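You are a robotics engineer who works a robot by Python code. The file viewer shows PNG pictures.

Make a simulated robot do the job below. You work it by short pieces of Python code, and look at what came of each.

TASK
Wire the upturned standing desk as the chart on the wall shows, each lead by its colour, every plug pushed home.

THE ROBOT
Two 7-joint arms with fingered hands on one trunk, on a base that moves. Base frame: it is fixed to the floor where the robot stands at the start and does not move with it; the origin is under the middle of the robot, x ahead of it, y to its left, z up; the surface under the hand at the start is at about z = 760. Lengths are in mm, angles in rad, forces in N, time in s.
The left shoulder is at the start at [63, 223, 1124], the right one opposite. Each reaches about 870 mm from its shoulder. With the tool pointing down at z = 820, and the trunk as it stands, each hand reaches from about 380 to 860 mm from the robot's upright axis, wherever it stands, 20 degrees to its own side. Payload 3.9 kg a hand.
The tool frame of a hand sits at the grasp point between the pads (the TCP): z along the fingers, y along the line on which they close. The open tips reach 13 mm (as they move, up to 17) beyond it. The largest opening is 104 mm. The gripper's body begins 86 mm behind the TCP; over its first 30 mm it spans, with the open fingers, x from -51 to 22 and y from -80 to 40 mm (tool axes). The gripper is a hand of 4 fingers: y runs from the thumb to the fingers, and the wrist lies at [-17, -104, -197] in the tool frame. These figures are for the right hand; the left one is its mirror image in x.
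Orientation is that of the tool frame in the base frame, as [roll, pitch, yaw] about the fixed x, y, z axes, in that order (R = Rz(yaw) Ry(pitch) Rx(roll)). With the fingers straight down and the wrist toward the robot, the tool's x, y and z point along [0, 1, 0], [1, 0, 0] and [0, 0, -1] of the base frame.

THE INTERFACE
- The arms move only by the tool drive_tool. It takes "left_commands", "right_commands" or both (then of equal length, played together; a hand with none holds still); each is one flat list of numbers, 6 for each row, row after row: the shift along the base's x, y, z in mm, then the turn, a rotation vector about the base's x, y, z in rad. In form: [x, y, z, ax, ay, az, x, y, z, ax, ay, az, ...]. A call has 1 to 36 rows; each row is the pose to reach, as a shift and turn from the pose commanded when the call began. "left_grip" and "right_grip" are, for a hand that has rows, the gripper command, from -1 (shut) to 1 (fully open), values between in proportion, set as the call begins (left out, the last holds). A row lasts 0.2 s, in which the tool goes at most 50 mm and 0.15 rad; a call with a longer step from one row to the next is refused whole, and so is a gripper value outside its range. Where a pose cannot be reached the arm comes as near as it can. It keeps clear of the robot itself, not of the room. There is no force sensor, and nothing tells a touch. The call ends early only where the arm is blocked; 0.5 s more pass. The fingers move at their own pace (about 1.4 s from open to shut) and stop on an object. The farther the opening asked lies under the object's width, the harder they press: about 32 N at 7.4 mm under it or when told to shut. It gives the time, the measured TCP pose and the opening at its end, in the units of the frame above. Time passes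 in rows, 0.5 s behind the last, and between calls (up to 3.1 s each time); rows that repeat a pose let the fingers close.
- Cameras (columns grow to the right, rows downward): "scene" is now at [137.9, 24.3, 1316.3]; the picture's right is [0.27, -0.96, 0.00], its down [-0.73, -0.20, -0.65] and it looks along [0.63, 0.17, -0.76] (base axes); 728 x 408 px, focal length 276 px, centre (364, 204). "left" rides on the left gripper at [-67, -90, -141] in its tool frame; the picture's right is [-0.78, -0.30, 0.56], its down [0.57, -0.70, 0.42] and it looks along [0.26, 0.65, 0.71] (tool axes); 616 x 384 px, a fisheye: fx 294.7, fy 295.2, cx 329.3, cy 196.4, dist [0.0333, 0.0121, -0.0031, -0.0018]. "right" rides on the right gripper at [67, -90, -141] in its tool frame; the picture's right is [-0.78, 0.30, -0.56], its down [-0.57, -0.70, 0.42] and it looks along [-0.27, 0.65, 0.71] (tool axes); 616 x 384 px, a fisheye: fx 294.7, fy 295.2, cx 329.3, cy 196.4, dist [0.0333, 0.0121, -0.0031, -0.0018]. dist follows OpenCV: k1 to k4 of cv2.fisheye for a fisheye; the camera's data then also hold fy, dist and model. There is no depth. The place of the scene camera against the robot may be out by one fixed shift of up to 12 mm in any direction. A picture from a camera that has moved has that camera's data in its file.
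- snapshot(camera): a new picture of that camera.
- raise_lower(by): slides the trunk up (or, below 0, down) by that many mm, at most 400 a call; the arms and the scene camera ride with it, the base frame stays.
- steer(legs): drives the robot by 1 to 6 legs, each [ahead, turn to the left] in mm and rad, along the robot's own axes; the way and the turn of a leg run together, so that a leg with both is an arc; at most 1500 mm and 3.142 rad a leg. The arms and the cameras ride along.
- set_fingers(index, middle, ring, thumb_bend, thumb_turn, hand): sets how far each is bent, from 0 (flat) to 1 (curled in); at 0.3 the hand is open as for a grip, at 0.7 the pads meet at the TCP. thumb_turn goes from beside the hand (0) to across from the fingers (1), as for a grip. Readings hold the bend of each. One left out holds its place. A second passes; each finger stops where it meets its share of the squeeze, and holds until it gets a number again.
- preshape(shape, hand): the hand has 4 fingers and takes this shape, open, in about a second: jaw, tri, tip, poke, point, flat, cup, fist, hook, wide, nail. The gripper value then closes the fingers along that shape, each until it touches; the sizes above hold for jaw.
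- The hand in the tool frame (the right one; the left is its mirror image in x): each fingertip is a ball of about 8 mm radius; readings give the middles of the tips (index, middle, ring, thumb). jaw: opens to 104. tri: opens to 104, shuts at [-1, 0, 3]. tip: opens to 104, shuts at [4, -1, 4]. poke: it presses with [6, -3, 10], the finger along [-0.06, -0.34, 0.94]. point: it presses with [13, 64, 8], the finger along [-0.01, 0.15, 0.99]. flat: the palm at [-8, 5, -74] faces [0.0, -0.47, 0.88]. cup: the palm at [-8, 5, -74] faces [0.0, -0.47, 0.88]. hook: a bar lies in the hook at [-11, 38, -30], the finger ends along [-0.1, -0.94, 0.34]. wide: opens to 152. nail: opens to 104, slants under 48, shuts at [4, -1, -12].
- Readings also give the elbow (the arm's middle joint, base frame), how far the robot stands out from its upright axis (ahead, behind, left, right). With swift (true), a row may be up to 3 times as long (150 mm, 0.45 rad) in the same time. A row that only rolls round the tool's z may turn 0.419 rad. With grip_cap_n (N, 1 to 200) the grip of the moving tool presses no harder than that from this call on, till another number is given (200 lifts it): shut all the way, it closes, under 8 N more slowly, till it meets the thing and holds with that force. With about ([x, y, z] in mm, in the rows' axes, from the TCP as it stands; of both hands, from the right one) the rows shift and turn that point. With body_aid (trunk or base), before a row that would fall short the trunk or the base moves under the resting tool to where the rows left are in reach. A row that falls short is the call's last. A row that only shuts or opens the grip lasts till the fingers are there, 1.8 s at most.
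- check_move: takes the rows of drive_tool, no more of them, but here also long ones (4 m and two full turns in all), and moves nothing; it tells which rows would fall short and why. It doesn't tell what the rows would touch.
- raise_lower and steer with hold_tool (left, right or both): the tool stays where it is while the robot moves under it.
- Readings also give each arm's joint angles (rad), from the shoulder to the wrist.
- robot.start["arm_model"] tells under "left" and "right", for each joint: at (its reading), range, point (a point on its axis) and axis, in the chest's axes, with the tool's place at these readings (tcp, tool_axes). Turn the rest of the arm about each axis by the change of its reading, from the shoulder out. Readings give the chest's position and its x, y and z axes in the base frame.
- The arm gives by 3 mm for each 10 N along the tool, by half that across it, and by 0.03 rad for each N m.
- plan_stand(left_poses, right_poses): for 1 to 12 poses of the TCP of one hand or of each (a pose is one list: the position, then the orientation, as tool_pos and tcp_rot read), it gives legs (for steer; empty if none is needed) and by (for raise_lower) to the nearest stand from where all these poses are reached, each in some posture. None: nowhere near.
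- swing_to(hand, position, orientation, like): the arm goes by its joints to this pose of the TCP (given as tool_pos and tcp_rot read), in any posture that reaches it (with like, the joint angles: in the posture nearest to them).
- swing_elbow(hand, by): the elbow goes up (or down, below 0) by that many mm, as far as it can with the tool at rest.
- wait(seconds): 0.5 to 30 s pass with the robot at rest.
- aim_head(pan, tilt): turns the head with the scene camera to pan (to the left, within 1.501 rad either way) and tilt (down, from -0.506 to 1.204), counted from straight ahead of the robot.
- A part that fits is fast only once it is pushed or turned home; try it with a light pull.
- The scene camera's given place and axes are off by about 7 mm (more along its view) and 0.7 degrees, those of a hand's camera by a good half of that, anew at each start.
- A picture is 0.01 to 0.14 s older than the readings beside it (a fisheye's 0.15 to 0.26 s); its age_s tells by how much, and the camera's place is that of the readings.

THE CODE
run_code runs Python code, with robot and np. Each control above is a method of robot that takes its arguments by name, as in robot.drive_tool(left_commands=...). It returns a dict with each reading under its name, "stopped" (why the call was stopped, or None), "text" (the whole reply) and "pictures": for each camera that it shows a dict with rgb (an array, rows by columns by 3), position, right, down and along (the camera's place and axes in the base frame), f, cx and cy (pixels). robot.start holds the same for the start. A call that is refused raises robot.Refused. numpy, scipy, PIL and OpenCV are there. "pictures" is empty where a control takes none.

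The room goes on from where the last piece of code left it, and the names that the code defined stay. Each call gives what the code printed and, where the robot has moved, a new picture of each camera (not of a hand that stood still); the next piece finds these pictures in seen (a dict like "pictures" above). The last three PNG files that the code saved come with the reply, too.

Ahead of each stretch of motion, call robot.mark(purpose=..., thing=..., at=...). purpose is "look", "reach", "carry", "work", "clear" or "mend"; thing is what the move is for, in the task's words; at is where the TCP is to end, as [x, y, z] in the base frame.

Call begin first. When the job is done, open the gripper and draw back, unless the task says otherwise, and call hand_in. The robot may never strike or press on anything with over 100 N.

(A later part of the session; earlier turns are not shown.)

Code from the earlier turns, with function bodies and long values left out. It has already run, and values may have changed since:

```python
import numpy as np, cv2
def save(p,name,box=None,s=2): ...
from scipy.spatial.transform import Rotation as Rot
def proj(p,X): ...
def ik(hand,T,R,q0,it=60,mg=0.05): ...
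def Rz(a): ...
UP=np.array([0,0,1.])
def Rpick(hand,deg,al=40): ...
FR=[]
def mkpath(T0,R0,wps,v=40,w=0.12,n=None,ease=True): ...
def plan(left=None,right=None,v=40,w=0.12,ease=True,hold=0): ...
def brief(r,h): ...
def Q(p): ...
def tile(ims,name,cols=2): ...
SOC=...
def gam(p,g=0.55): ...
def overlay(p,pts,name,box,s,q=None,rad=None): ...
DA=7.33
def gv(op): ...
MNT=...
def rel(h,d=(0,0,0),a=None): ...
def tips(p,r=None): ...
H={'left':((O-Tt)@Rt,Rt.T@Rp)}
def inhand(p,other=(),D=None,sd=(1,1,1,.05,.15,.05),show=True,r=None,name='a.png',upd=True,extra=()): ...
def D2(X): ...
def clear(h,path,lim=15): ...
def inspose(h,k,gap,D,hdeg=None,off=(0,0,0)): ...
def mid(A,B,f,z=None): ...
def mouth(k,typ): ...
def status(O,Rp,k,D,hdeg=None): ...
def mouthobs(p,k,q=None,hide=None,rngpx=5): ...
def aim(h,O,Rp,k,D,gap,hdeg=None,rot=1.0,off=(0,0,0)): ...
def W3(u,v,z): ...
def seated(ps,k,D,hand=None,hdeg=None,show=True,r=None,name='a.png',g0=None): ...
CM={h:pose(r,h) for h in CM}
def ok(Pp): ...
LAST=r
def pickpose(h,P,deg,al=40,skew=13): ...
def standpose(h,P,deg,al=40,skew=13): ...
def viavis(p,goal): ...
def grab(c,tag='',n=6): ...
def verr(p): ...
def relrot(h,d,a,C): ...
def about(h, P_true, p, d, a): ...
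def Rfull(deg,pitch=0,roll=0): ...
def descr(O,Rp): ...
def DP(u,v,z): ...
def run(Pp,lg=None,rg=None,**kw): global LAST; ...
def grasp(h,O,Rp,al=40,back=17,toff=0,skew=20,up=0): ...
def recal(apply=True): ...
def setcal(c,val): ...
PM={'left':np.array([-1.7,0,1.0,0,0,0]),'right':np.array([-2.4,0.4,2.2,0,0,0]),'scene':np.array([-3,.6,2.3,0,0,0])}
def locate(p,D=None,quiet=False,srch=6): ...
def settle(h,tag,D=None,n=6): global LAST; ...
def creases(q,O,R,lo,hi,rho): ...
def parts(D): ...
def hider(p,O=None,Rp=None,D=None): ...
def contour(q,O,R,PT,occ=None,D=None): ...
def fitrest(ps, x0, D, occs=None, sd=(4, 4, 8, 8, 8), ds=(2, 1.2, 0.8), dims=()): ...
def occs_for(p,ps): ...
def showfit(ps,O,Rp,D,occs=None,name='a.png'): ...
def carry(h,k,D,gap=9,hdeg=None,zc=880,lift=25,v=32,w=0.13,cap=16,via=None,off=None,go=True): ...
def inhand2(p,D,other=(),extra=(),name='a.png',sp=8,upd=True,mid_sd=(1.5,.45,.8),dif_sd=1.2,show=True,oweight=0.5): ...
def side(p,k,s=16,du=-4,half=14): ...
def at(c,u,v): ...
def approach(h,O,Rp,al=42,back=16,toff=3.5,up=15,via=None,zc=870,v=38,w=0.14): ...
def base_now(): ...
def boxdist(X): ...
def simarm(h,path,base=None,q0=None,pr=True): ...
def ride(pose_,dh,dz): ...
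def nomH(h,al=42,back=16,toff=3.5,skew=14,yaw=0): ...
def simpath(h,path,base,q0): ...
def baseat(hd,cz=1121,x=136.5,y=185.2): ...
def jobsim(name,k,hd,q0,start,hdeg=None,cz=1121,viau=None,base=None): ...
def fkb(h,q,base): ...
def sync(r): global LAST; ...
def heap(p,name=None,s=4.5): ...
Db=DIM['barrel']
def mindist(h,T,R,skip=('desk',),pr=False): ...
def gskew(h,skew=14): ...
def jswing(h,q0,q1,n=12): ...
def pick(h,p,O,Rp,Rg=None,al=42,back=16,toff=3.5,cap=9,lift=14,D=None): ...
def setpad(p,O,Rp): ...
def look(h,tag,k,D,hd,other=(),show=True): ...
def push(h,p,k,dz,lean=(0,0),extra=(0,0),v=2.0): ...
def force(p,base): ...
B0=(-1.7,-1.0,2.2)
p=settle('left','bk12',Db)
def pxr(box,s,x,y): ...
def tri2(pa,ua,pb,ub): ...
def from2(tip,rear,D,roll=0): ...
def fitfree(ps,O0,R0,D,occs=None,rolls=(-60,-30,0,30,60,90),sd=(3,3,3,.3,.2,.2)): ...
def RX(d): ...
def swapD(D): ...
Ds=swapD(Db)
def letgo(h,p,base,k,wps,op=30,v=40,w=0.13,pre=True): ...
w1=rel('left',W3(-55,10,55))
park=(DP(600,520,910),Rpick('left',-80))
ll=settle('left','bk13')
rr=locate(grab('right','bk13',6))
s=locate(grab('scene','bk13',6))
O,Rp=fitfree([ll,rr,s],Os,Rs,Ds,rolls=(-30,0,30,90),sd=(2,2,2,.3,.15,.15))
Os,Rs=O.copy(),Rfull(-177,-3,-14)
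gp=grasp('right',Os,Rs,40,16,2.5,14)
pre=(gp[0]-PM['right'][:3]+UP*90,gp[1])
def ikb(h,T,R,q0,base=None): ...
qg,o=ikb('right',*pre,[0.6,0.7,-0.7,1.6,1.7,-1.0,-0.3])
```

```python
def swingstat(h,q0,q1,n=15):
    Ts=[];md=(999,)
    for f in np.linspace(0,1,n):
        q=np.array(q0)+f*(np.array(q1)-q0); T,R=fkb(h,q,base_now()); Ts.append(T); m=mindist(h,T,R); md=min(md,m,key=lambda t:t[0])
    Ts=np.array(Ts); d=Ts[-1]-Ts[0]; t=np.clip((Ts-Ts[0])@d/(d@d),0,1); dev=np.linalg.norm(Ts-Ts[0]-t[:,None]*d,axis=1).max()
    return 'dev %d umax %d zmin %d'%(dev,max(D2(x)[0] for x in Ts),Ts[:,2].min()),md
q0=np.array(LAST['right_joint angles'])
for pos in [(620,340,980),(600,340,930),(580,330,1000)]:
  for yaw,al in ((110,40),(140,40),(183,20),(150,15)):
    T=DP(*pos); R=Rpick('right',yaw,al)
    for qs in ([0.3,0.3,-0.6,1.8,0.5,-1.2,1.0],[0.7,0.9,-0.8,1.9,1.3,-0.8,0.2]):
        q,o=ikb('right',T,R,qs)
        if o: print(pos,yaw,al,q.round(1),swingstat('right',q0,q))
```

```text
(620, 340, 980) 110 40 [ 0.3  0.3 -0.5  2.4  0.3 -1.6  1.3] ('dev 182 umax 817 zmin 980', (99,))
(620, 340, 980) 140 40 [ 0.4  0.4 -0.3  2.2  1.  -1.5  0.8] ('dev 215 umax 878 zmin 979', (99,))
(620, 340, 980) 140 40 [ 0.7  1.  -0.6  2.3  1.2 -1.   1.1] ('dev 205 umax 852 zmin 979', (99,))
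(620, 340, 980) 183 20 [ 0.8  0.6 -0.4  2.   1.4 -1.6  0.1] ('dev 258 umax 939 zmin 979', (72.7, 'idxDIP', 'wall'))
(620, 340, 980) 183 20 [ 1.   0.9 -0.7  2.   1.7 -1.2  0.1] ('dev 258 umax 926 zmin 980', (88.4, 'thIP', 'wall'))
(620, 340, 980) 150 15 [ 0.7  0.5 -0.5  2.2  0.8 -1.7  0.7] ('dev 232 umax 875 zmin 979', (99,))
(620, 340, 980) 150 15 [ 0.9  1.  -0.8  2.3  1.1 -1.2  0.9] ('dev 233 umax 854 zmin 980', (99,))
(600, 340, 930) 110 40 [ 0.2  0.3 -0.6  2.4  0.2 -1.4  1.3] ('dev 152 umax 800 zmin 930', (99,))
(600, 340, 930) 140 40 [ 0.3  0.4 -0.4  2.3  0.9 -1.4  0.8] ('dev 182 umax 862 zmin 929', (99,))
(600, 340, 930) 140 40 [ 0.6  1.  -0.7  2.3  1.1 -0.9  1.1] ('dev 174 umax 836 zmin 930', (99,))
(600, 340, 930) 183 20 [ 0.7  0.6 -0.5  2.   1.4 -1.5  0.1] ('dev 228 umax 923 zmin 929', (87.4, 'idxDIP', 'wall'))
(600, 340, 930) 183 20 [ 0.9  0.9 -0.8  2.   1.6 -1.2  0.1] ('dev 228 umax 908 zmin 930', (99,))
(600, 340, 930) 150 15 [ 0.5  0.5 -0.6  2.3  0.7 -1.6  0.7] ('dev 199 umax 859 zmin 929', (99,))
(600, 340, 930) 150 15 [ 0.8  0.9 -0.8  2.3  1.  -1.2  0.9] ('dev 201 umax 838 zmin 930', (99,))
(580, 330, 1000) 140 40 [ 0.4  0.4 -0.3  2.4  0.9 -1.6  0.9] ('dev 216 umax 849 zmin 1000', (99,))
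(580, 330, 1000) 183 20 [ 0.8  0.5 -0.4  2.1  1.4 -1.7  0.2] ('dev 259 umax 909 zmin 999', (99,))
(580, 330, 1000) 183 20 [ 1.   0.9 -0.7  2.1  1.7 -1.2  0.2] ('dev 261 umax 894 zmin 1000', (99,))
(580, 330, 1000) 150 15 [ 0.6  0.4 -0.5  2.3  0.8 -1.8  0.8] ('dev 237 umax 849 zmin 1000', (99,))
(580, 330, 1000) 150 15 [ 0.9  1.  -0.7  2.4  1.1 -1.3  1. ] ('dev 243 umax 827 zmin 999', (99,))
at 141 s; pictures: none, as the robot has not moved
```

```python
def eul(R): return [float(x) for x in Rot.from_matrix(R).as_euler('xyz')]
def swing(h,T,R,like):
    global LAST
    r=robot.swing_to(hand=h,position=[float(x) for x in T],orientation=eul(R),like=[float(x) for x in like]); LAST=r; CM[h]=(np.array(T,float),R); print(r['stopped']); brief(r,h); return r
T=DP(600,340,920); R=Rpick('right',145,40); q,o=ikb('right',T,R,[0.6,1.0,-0.7,2.25,1.15,-0.95,1.0]); print(q,o,swingstat('right',q0,q))
robot.mark(purpose='reach',thing='black lead, second plug',at=[float(x) for x in gp[0]])
LAST=robot.preshape(shape='tip',hand='right')
swing('right',T,R,q)
rr=settle('right','bk14'); ll=locate(grab('left','bk14',6))
t=tips(rr); overlay(gam(rr,0.7),t,'a.png',(0,0,616,384),2.2,rad=8); overlay(gam(ll,0.7),t,'b.png',(300,0,616,384),3,rad=8)
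```

```text
[ 0.58  0.97 -0.7   2.26  1.2  -0.89  0.91] True ('dev 176 umax 849 zmin 920', (99,))
None
right pos [551.2 414.2 918.9] err [-0.52  0.43 -1.1 ] rot err mrad [ 3.  2. -2.] open 98.0 idx [11.9 58.3  2.7] thumb [  0.  -60.5   1.2] elbow [536.4, -90.2, 990.5] q [0.572, 0.962, -0.686, 2.258, 1.194, -0.899, 0.909] chest z 1120.9
locate right 128 med px 0.15 3 dev [  1.9  -2.3   0.6   4.6 -16.    8.3] sd [0.34 0.25 0.15]
locate right 122 med px 0.13 3 dev [-0.2 -1.5  1.4  0.2  1.5  0.7] sd [0.34 0.25 0.15]
vis-cmd (u,v,z) [-3.86 -0.01  1.54] rot mrad [ 1.9  2.4 -0.3]
locate left 237 med px 0.08 1 dev [ 1.4 -1.6 -0.1 -0.2 -2.  -0.1] sd [0.16 0.12 0.21]
at 147 s; pictures: scene, right, a.png, b.png
```

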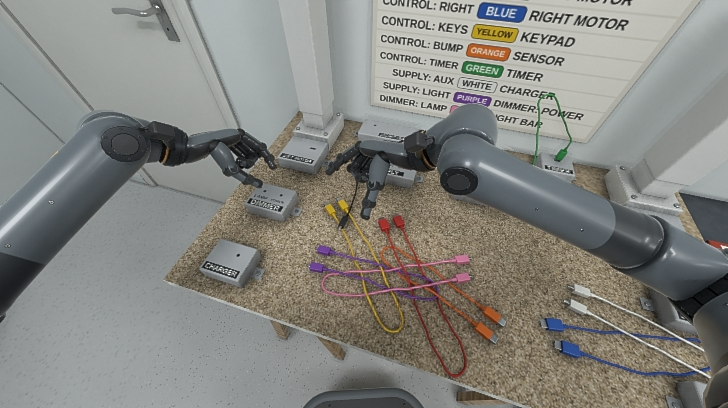

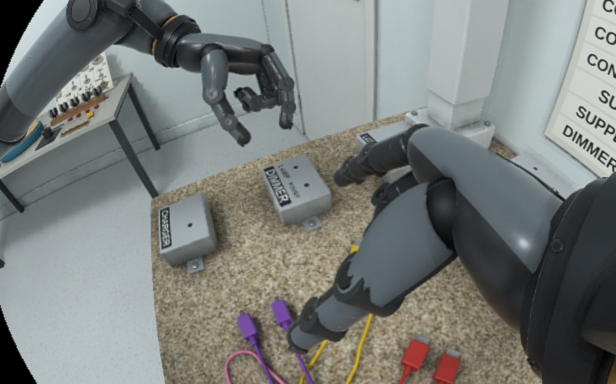

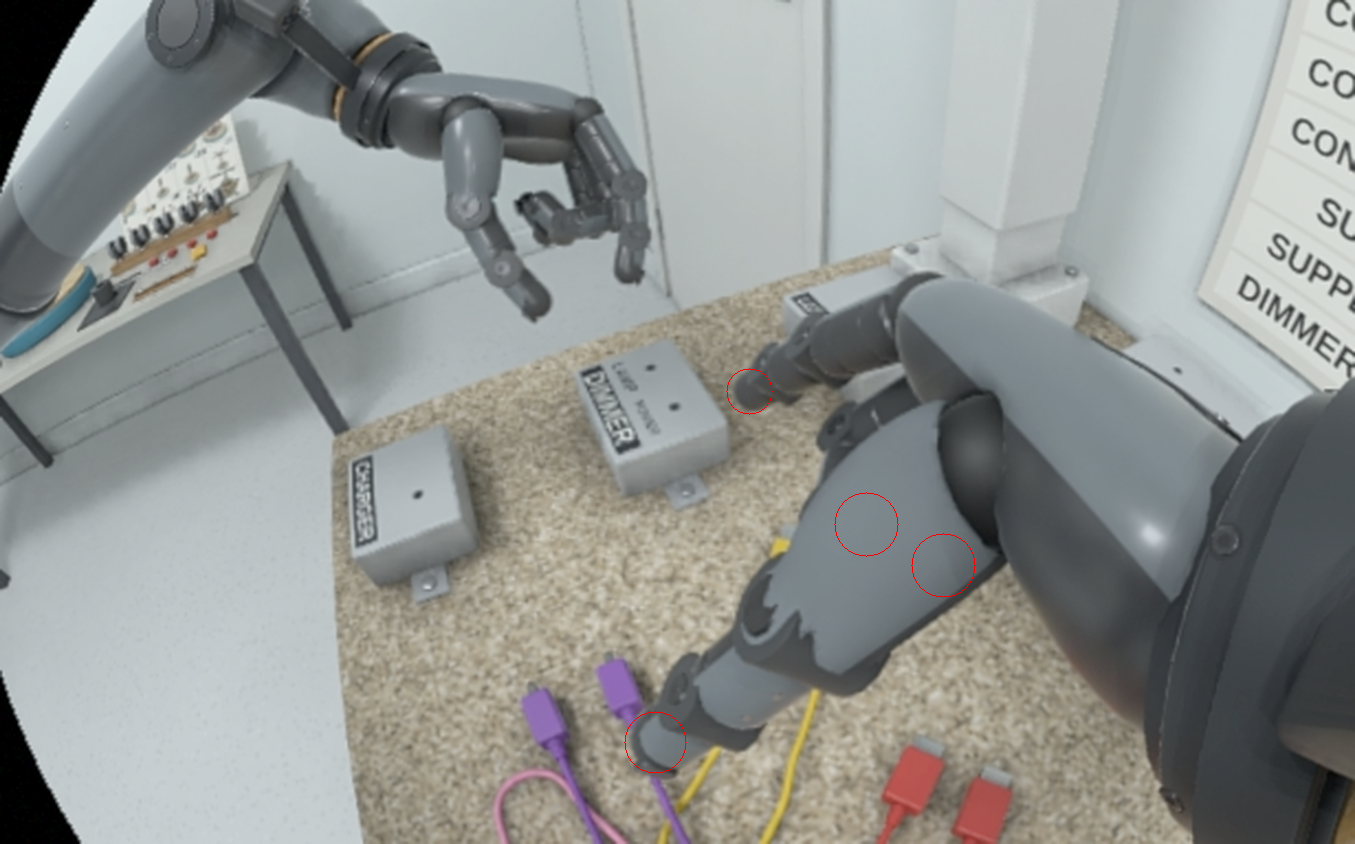

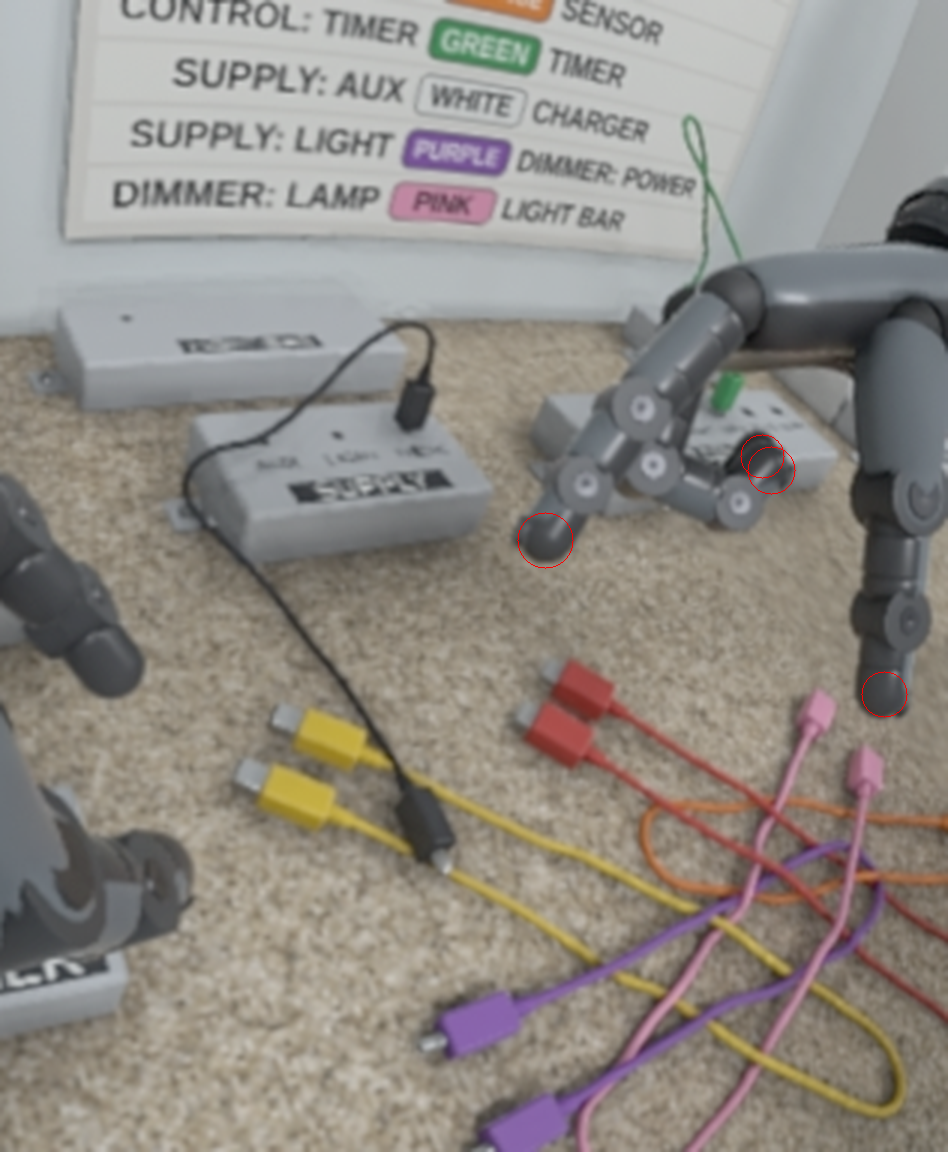

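```python
gq=grasp('right',Os,Rs,40,16,2.5,14,15); gq=(gq[0]-W3(-3.3,0,1.7),gq[1]); pre=(gq[0]+UP*35,gq[1])
Pp=plan(right=[pre,gq],v=25,w=0.11,hold=1); print(len(Pp['right'])); clear('right',Pp['right'],15); simarm('right',Pp['right']); assert ok(Pp)
run(Pp,rg=gv(26))
p=settle('right','bk15'); ll=locate(grab('left','bk15',6)); oc=occs_for(p,[p,ll])
O,Rp=fitfree([p,ll],Os,Rs,Ds,oc,rolls=(-10,10),sd=(2,2,2,.3,.15,.15)); showfit([p,ll],O,Rp,Ds,oc)
t=tips(p); overlay(gam(p,0.7),t,'b.png',(200,150,400,330),5,rad=8); overlay(gam(ll,0.7),t,'c.png',(370,190,520,330),7,rad=8)
```

```text
9
clear right []
right fail [] margin 0.31 worst (51, 'fore', 'SUPPLY', 7) end q [ 0.68  0.63 -0.75  1.53  1.81 -1.04 -0.17] elbow [541.   2. 952.]
right pos [582.9 443.6 790.7] err [-0.62 -1.06  0.17] rot err mrad [-0.  4.  3.] open 25.5 idx [ 9.5 20.2  4.8] thumb [ -0.3 -22.4   3.2] elbow [536.6, 2.0, 949.2] q [0.67, 0.611, -0.726, 1.524, 1.798, -1.065, -0.173] chest z 1120.9
locate right 100 med px 0.13 4 dev [-0.6 -2.7  1.5 -2.7  2.2  0.1] sd [0.11 0.09 0.12]
vis-cmd (u,v,z) [-4.25 -1.63  2.38] rot mrad [-0.8  7.4  5.3]
locate left 179 med px 0.08 1 dev [ 1.4 -1.3 -0.3 -0.3 -2.   0.1] sd [0.16 0.12 0.21]
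52.8 O [558.55 443.52 775.34] desk [610.58 368.63 775.34] dir -175.3 pitch(nose down) -2.7 roll -17.6
52.4 O [558.56 443.44 775.27] desk [610.57 368.55 775.27] dir -175.9 pitch(nose down) -3.4 roll -8.8
at 149 s; pictures: scene, right, a.png, b.png, c.png
```

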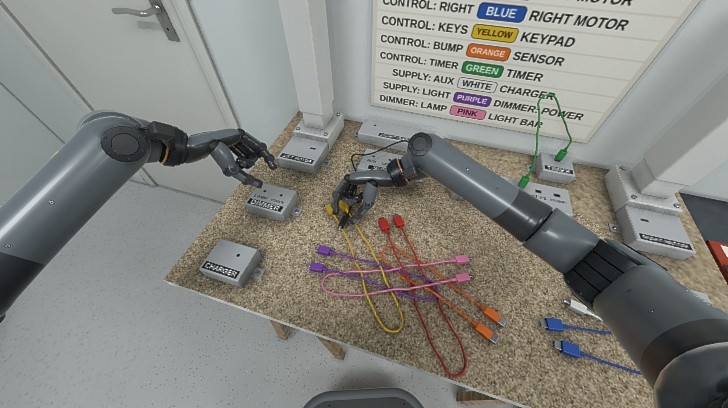

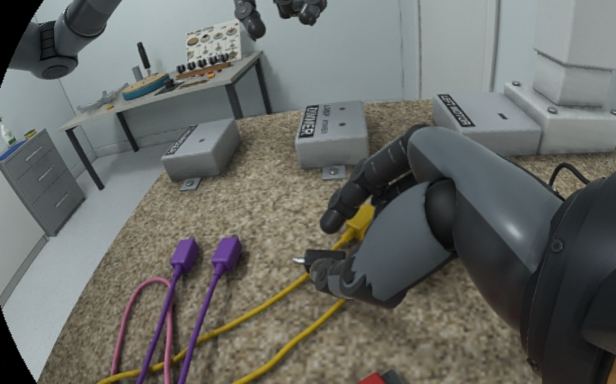

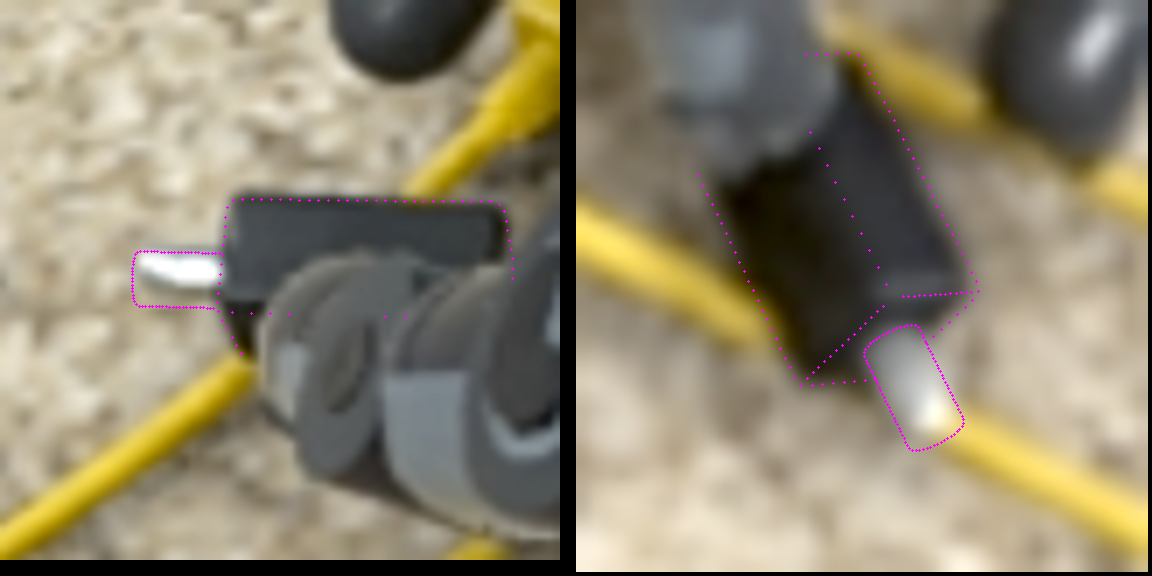

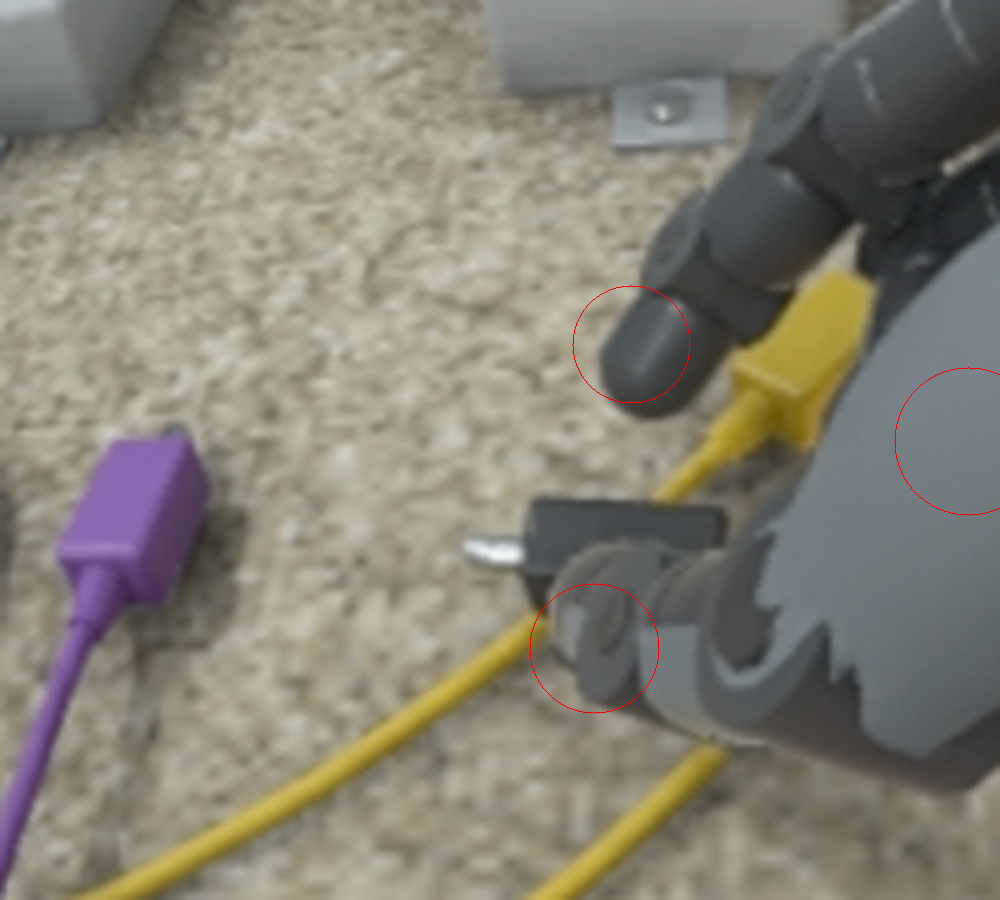

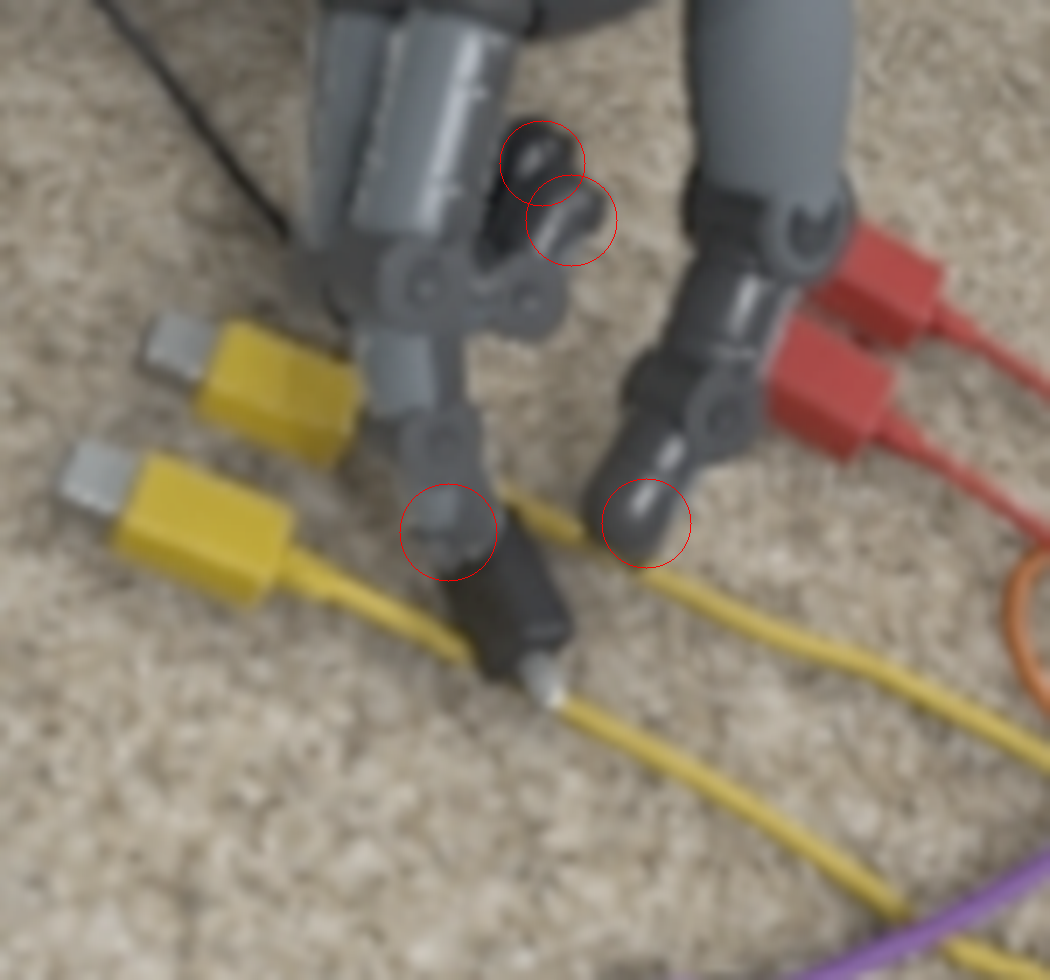

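```python
x=recal(apply=False)
pl=[f for f in FR if f['cam']=='left' and f['tag']=='bk1'][-1]
a=overlay(gam(pl,0.7),tips(pl,pl['r']),None,(258,150,458,330),4,rad=8)[:,::-1]
b=overlay(gam(p,0.7),tips(p,p['r']),None,(201,150,401,330),4,rad=8)
tile([a,b],'a.png'); print(pl['r']['left_fingertips'],p['r']['right_fingertips']); print(MNT)
```

```text
left 27 old [-1.3   0.25  0.35  1.27  3.6  -6.5 ] new [-0.98 -0.49  1.67  1.    3.69 -7.5 ] +- [0.29 0.28 0.43 0.42 0.41 0.55]
right 8 old [-2.15  2.94 -8.47  1.15 -2.42  4.02] new [-2.11  2.84 -9.05  1.79 -2.11  2.82] +- [0.48 0.47 0.5  0.7  0.63 0.65]
scene 7 old [-3.16  4.67  8.22 -3.15 -4.78  3.73] new [-2.96  4.83  7.9  -3.4  -4.47  3.38] +- [0.57 0.5  0.53 0.72 0.64 0.71]
map-base [-2.54  0.26  1.7  -0.12  0.33  1.15] [0.35 0.33 0.32 0.42 0.43 0.44] rms [0.76 0.9  0.75 1.18 1.08 1.01]
[[-9.0, 19.5, 4.9], [10.4, -4.4, -45.9], [30.2, -7.3, -53.7], [-0.1, -23.0, 3.1]] [[9.5, 20.2, 4.8], [-10.1, -4.0, -45.5], [-29.7, -7.6, -54.1], [-0.3, -22.4, 3.2]]
{'left': (array([ -67.3,  -89.7, -141. ]), array([[-0.78, -0.3 ,  0.56],
       [ 0.57, -0.7 ,  0.42],
       [ 0.27,  0.65,  0.71]])), 'right': (array([  67.3,  -89.7, -141. ]), array([[-0.78,  0.3 , -0.56],
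       [-0.57, -0.7 ,  0.42],
       [-0.27,  0.65,  0.71]]))}
at 149 s; pictures: a.png
```

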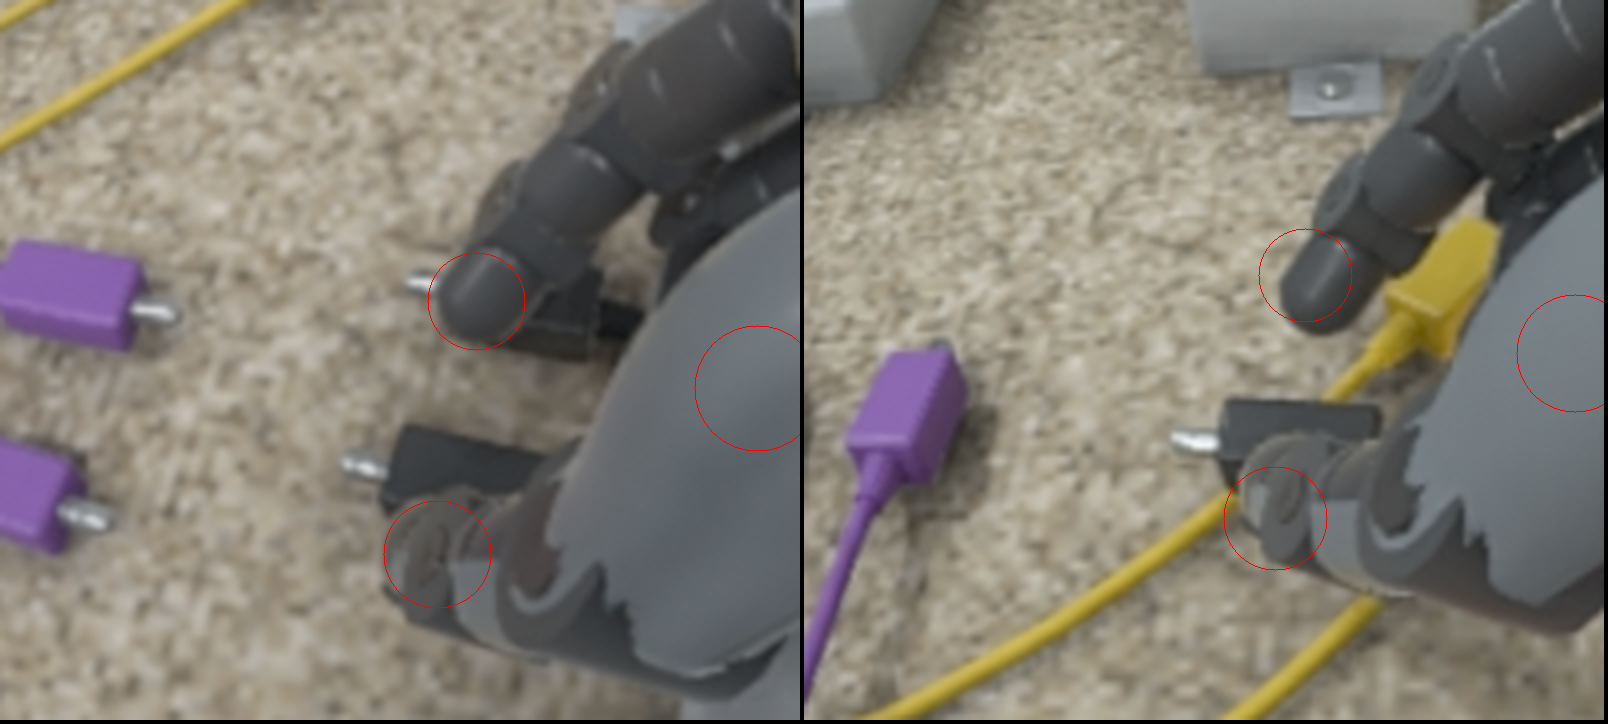

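```python
Os=np.array([558.55,443.5,775.3]); Rs=Rfull(-175.6,-3,-14)
pick('right',p,Os,Rs,None,40,16.5,2.0)
p=settle('right','bk16',Ds); ll=locate(grab('left','bk16',6))
O1,R1=inhand(p,[ll],Ds,sd=(1.5,1.5,1.5,.15,.15,.15)); descr(O1,R1); setpad(p,O1,R1)
```

```text
shift [  1.24   1.94 -16.66] turn [ 0.11 -0.41  1.09]
right pos [586.1 447.3 776.1] err [1.59 0.56 2.23] rot err mrad [ 3.  2. -4.] open 26.4 idx [ 9.5 20.2  4.8] thumb [ -0.3 -22.4   3.2] elbow [536.1, 14.5, 942.6] q [0.672, 0.578, -0.731, 1.464, 1.796, -1.072, -0.23] chest z 1121.0
right pos [584.7 445.8 774.2] err [ 0.19 -0.94  0.33] rot err mrad [ 1.  5. -1.] open 7.6 idx [7.9 9.9 3.6] thumb [  0.3 -13.3   2.7] elbow [535.5, 14.4, 942.5] q [0.672, 0.578, -0.733, 1.464, 1.796, -1.072, -0.229] chest z 1120.9
right pos [584.  446.3 788.2] err [-0.51 -0.44  0.33] rot err mrad [ 0.  3. -2.] open 5.1 idx [7.9 9.9 3.6] thumb [ -2.9 -11.7   2.9] elbow [539.4, 10.3, 948.6] q [0.679, 0.593, -0.724, 1.497, 1.794, -1.075, -0.195] chest z 1120.9
locate right 104 med px 0.14 {'LMOT': [-0.4, -0.1], 'DPOW': [-0.3, -0.1], 'DLAMP': [-0.4, 0.1], 'CHG': [-0.0, 0.1]} dev [-0.8 -3.   0.3 -1.   0.5 -0.9] sd [0.11 0.09 0.12]
vis-cmd (u,v,z) [-3.73 -1.39  1.66] rot mrad [-1.3  4.3 -1.2]
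locate left 180 med px 0.09 1 dev [ 1.5 -1.5 -0.2 -0.4 -1.9  0.1] sd [0.17 0.12 0.22]
score 48.9 moved in hand [-1.14  1.72 -2.03] [-7.98  1.04  6.51] pads [array([-16.13, -12.08,   3.06]), array([-17.4 ,  12.05,   2.96])]
O [560.14 442.85 786.08] desk [612.06 367.77 786.08] dir -170.1 pitch(nose down) 0.2 roll -22.1
PAD [[-16.13 -12.08   3.06]
 [-17.4   12.05   2.96]]
at 153 s; pictures: scene, right, a.png
```

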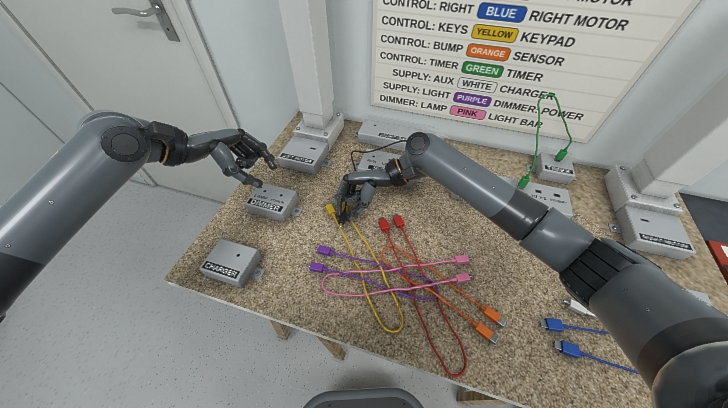

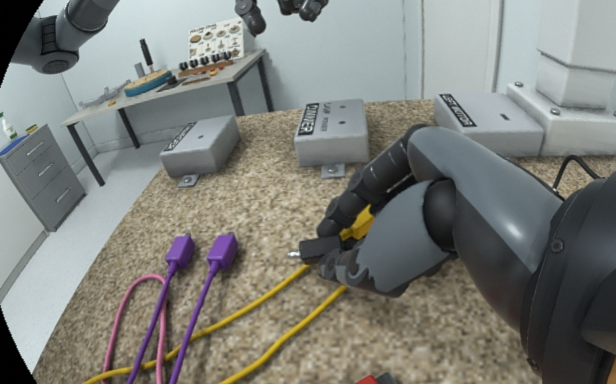

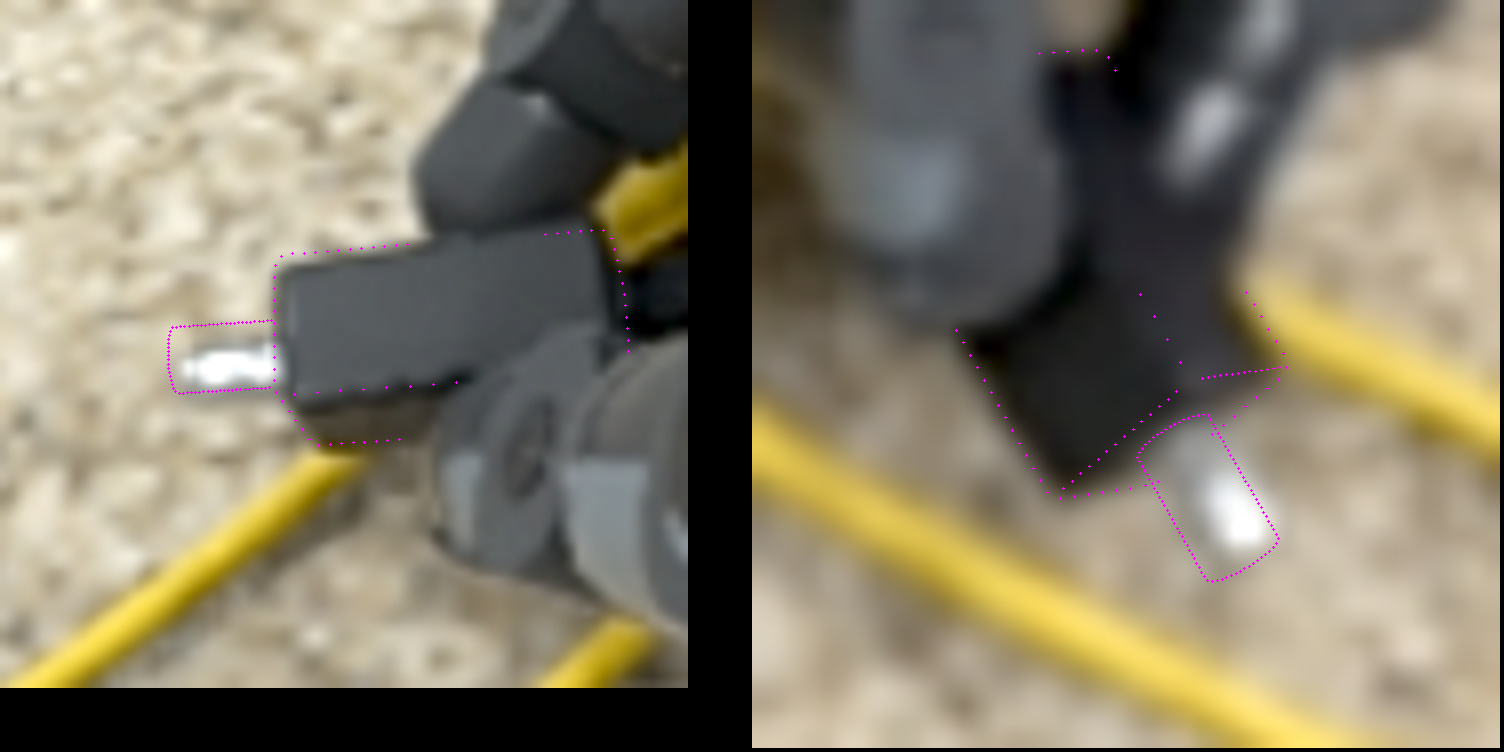

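```python
hd=DA; tg=inspose('right','POWER',9,Ds,hd); A=rel('right',[0,0,25])
v1=mid(A,tg,0.2,885); v2=mid(A,tg,0.75,900)
Pp=carry('right','POWER',Ds,9,hd,via=[v1,v2],off=W3(-3.5,-0.8,1.8)); simarm('right',Pp['right']); assert ok(Pp)
robot.mark(purpose='carry',thing='black lead, second plug to CONTROL: POWER',at=[float(x) for x in inspose('right','POWER',-6,Ds,hd)[0]])
run(Pp,rg=-1,grip_cap_n=16)
p,O,Rp=look('right','bk17','POWER',Ds,hd)
ll=locate(grab('left','bk17',6)); save(gam(ll,0.7),'b.png',(380,50,616,220),5)
```

```text
rows 17
clear right [(11.9, ('thIP', 'CONTROL'), 16)]
right fail [] margin 0.33 worst (65, 'fore', 'SUPPLY', 0) end q [ 0.02  0.97 -0.42  1.96  0.07 -0.38  0.04] elbow [ 434. -170.  949.]
right pos [815.9 213.2 836. ] err [-0.66  0.1  -0.18] rot err mrad [-2.  4.  1.] open 4.5 idx [ 9.2 10.7  4.5] thumb [ -2.9 -11.7   2.9] elbow [432.5, -167.6, 945.6] q [0.019, 0.97, -0.412, 1.963, 0.091, -0.394, 0.019] chest z 1118.4
locate right 79 med px 0.1 {'POWER': [0.0, -0.1], 'LEFT': [0.0, -0.1]} dev [-0.6 -0.4 -1.3  0.5 -1.1  1.3] sd [0.07 0.06 0.09]
vis-cmd (u,v,z) [-2.43 -0.92  0.38] rot mrad [-2.1  2.4 -2.4]
starts [(np.float64(60.2), np.float64(-2.8)), (np.float64(60.59), np.float64(-0.2)), (np.float64(60.58), np.float64(-0.1))]
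pads [[-15.73 -13.14   3.19]
 [-17.12  12.33   3.16]] turn in hand [ 0.1  -0.13  2.54]
tip - socket (u,v,z) [ 1.16 -1.11  7.34] tilt about (u,v,z) deg [-2.66  0.27 -0.24]
locate left 271 med px 0.07 2 dev [ 1.5 -1.5 -0.1 -0.3 -1.9 -0.1] sd [0.15 0.12 0.2 ]
at 162 s; pictures: scene, right, a.png, b.png
```

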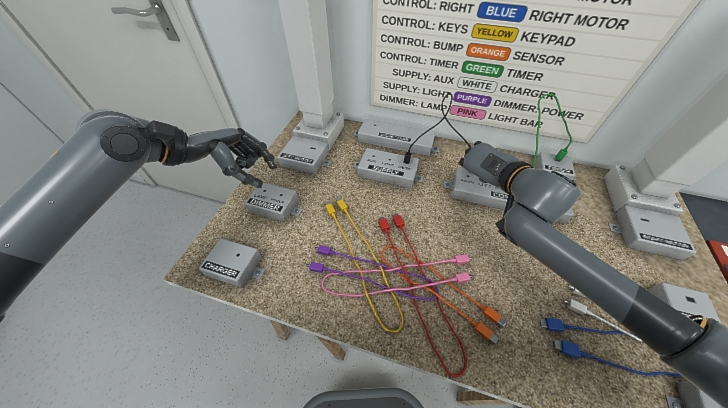

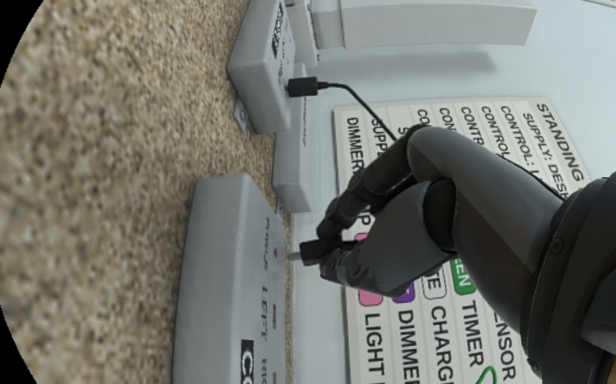

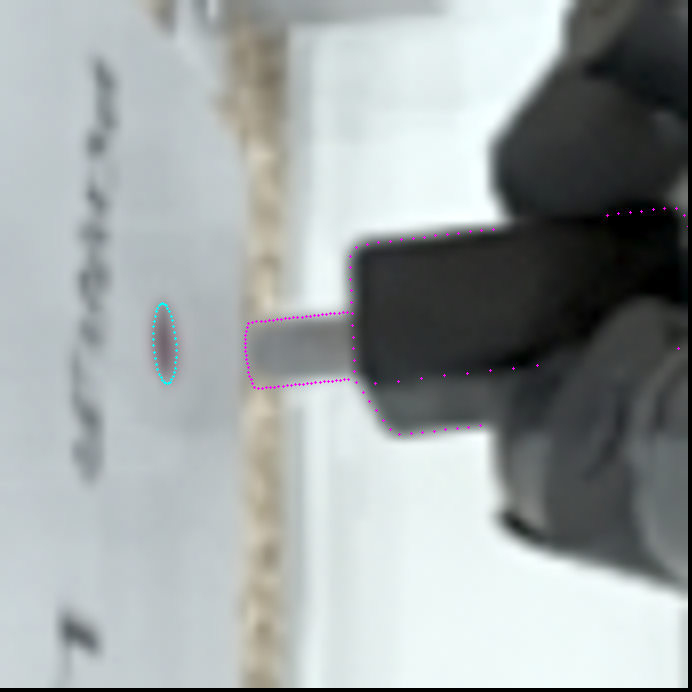

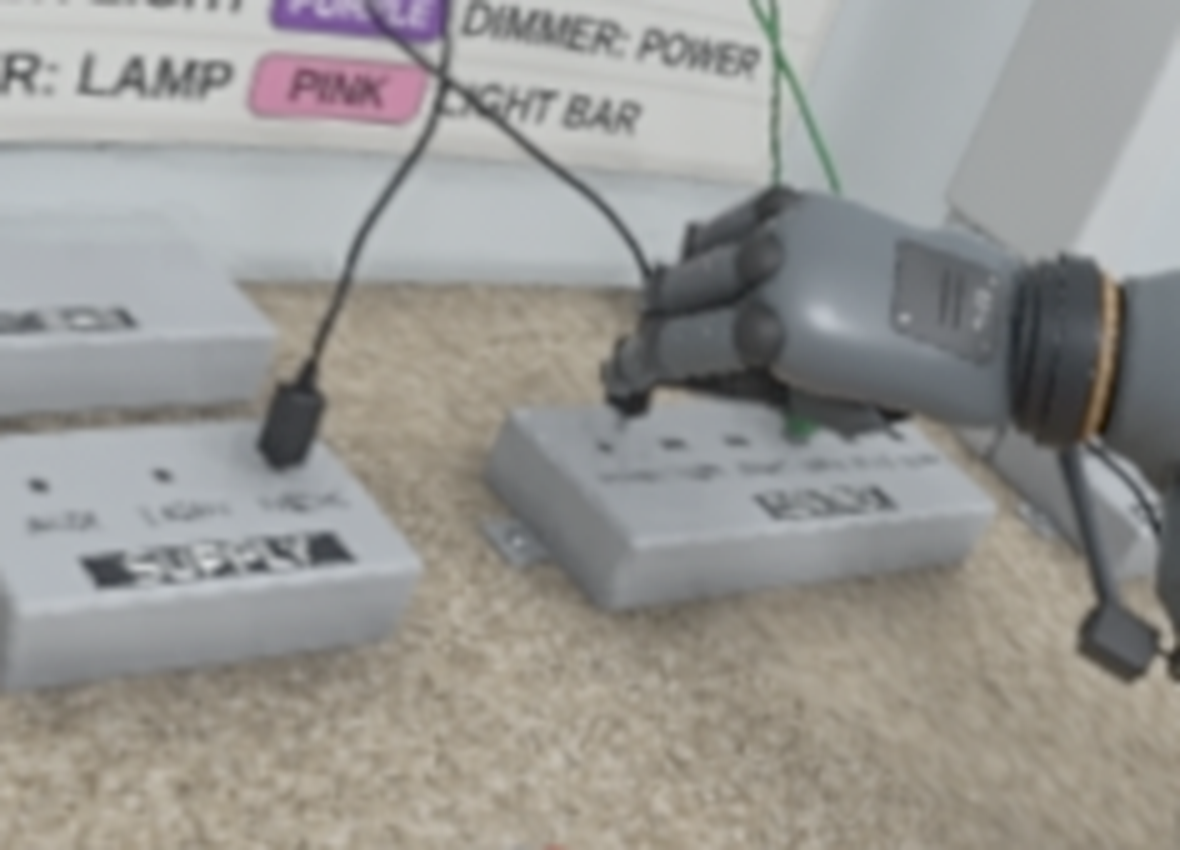

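```python
O_,R_=inhand2(p,Ds,[ll],mouth('POWER','barrel'),upd=False,name='b.png'); status(O_,R_,'POWER',Ds,hd)
g=aim('right',O,Rp,'POWER',Ds,2.5,hd)
run(plan(right=[g],v=4,w=0.04,hold=1))
p,O,Rp=look('right','bk18','POWER',Ds,hd)
```

```text
starts [(np.float64(87.36), np.float64(-2.5)), (np.float64(87.43), np.float64(-1.6)), (np.float64(87.44), np.float64(-1.5))]
pads [[-15.65 -13.2    3.02]
 [-16.76  12.29   3.07]] turn in hand [-0.08 -1.53  0.61]
tip - socket (u,v,z) [ 0.34 -1.43  7.51] tilt about (u,v,z) deg [-3.26  1.81 -0.19]
right pos [816.2 212.7 832.1] err [0.89 0.07 0.72] rot err mrad [-2.  1. -1.] open 4.5 idx [ 9.2 10.7  4.5] thumb [ -3.9 -11.9   2.3] elbow [423.8, -167.1, 937.6] q [-0.01, 0.939, -0.387, 1.944, 0.08, -0.333, 0.023] chest z 1118.4
locate right 76 med px 0.09 {'LIGHT': [0.1, -0.3], 'POWER': [-0.0, -0.5], 'LEFT': [-0.0, 0.2]} dev [ 0.1 -1.6 -1.5 -0.1  0.2  1.2] sd [0.07 0.05 0.09]
vis-cmd (u,v,z) [-2.22 -1.33  0.55] rot mrad [-0.2  2.  -0.2]
starts [(np.float64(58.29), np.float64(1.4)), (np.float64(58.29), np.float64(1.5)), (np.float64(58.29), np.float64(1.5))]
pads [[-15.6  -13.53   2.73]
 [-17.46  12.6    3.66]] turn in hand [-2.41  1.5   1.16]
tip - socket (u,v,z) [ 1.   -1.07  3.22] tilt about (u,v,z) deg [-1.05 -1.53  2.52]
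at 165 s; pictures: scene, right, b.png, a.png
```

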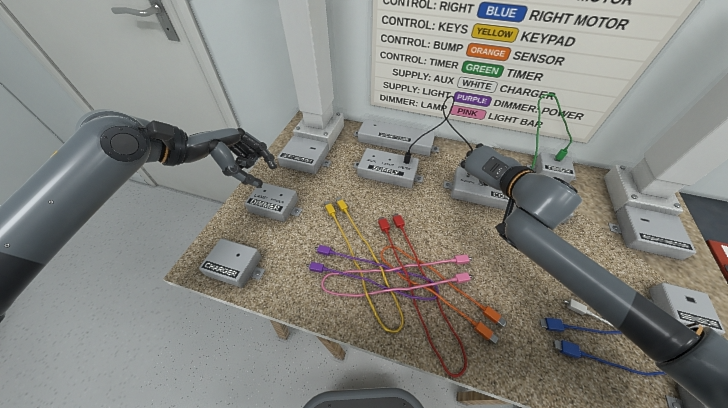

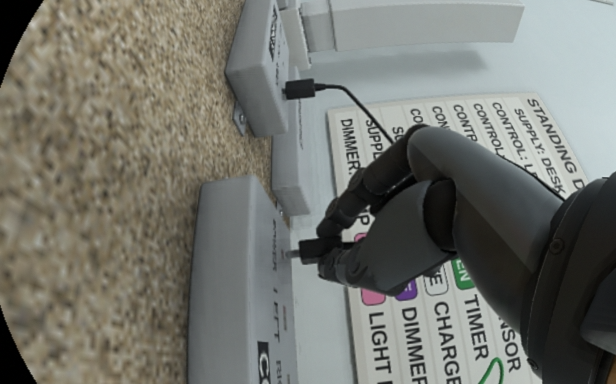

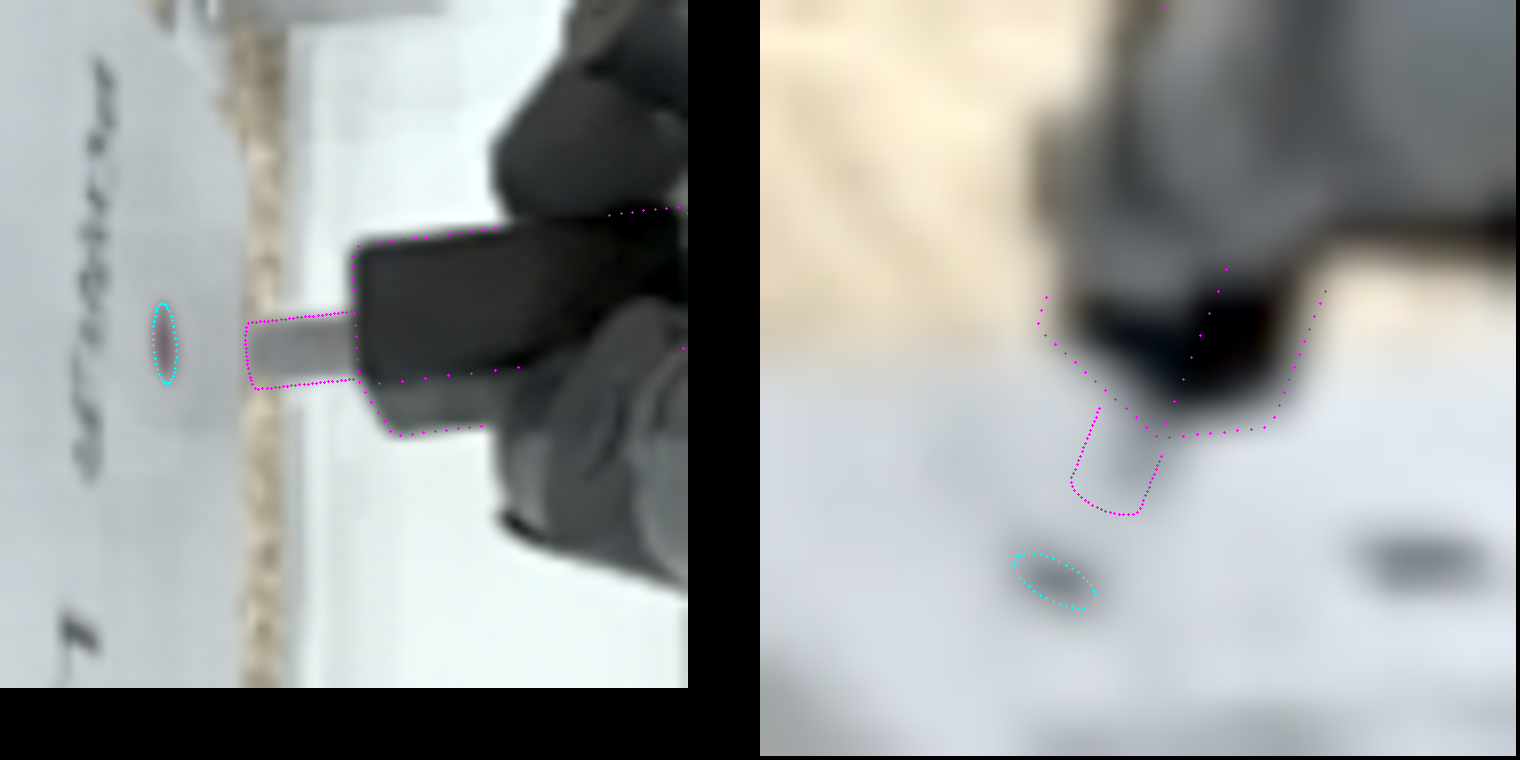

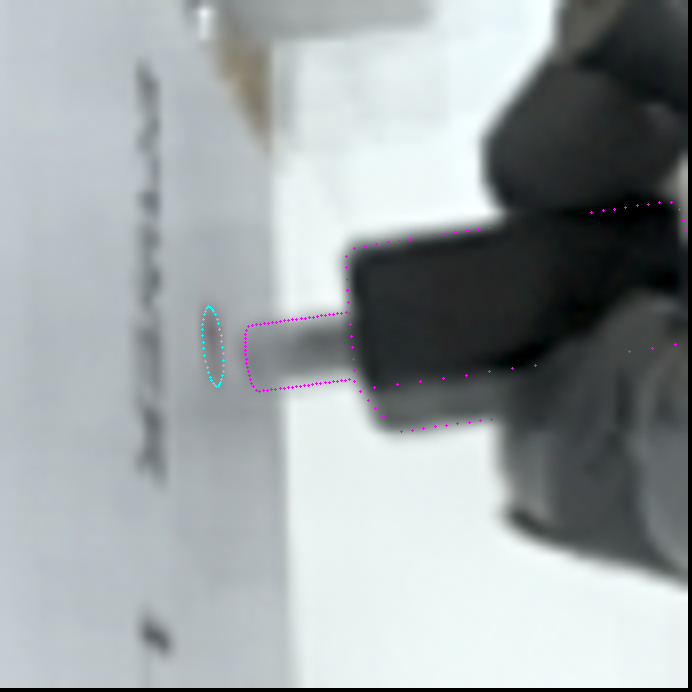

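```python
ll=locate(grab('left','bk18',8),Db if False else None)
print({k:(u-proj(Q(ll),SOC[k])).round(2).tolist() for k,u in ll['obs'].items()})
for k in ('POWER','LEFT','RIGHT'):
    uv=mouthobs(ll,k,Q(ll),None,4); print(k,None if uv is None else uv-proj(Q(ll),SOC[k]))
O_,R_=inhand2(p,Ds,[ll],mouth('POWER','barrel'),upd=False,name='b.png',oweight=1.0,mid_sd=(2,2,2)); status(O_,R_,'POWER',Ds,hd)
overlay(gam(ll,0.8),[t_ for i,t_ in enumerate(tips(p,p['r'])) if i in (0,3)],'a.png',(485,105,535,150),18,rad=7)
```

```text
locate left 272 med px 0.07 2 dev [ 1.5 -1.5 -0.1 -0.3 -1.9 -0.1] sd [0.15 0.12 0.2 ]
{'AUX': [0.07, 0.04], 'LIGHT': [-0.02, 0.04]}
POWER None
LEFT None
RIGHT None
starts [(np.float64(114.69), np.float64(-5.1)), (np.float64(114.68), np.float64(-5.5)), (np.float64(114.68), np.float64(-5.5))]
pads [[-15.89 -13.43   3.03]
 [-16.89  12.74   4.17]] turn in hand [-0.17 -5.05  1.68]
tip - socket (u,v,z) [-0.87 -1.81  3.12] tilt about (u,v,z) deg [-2.85  3.48  2.62]
at 165 s; pictures: b.png, a.png
```

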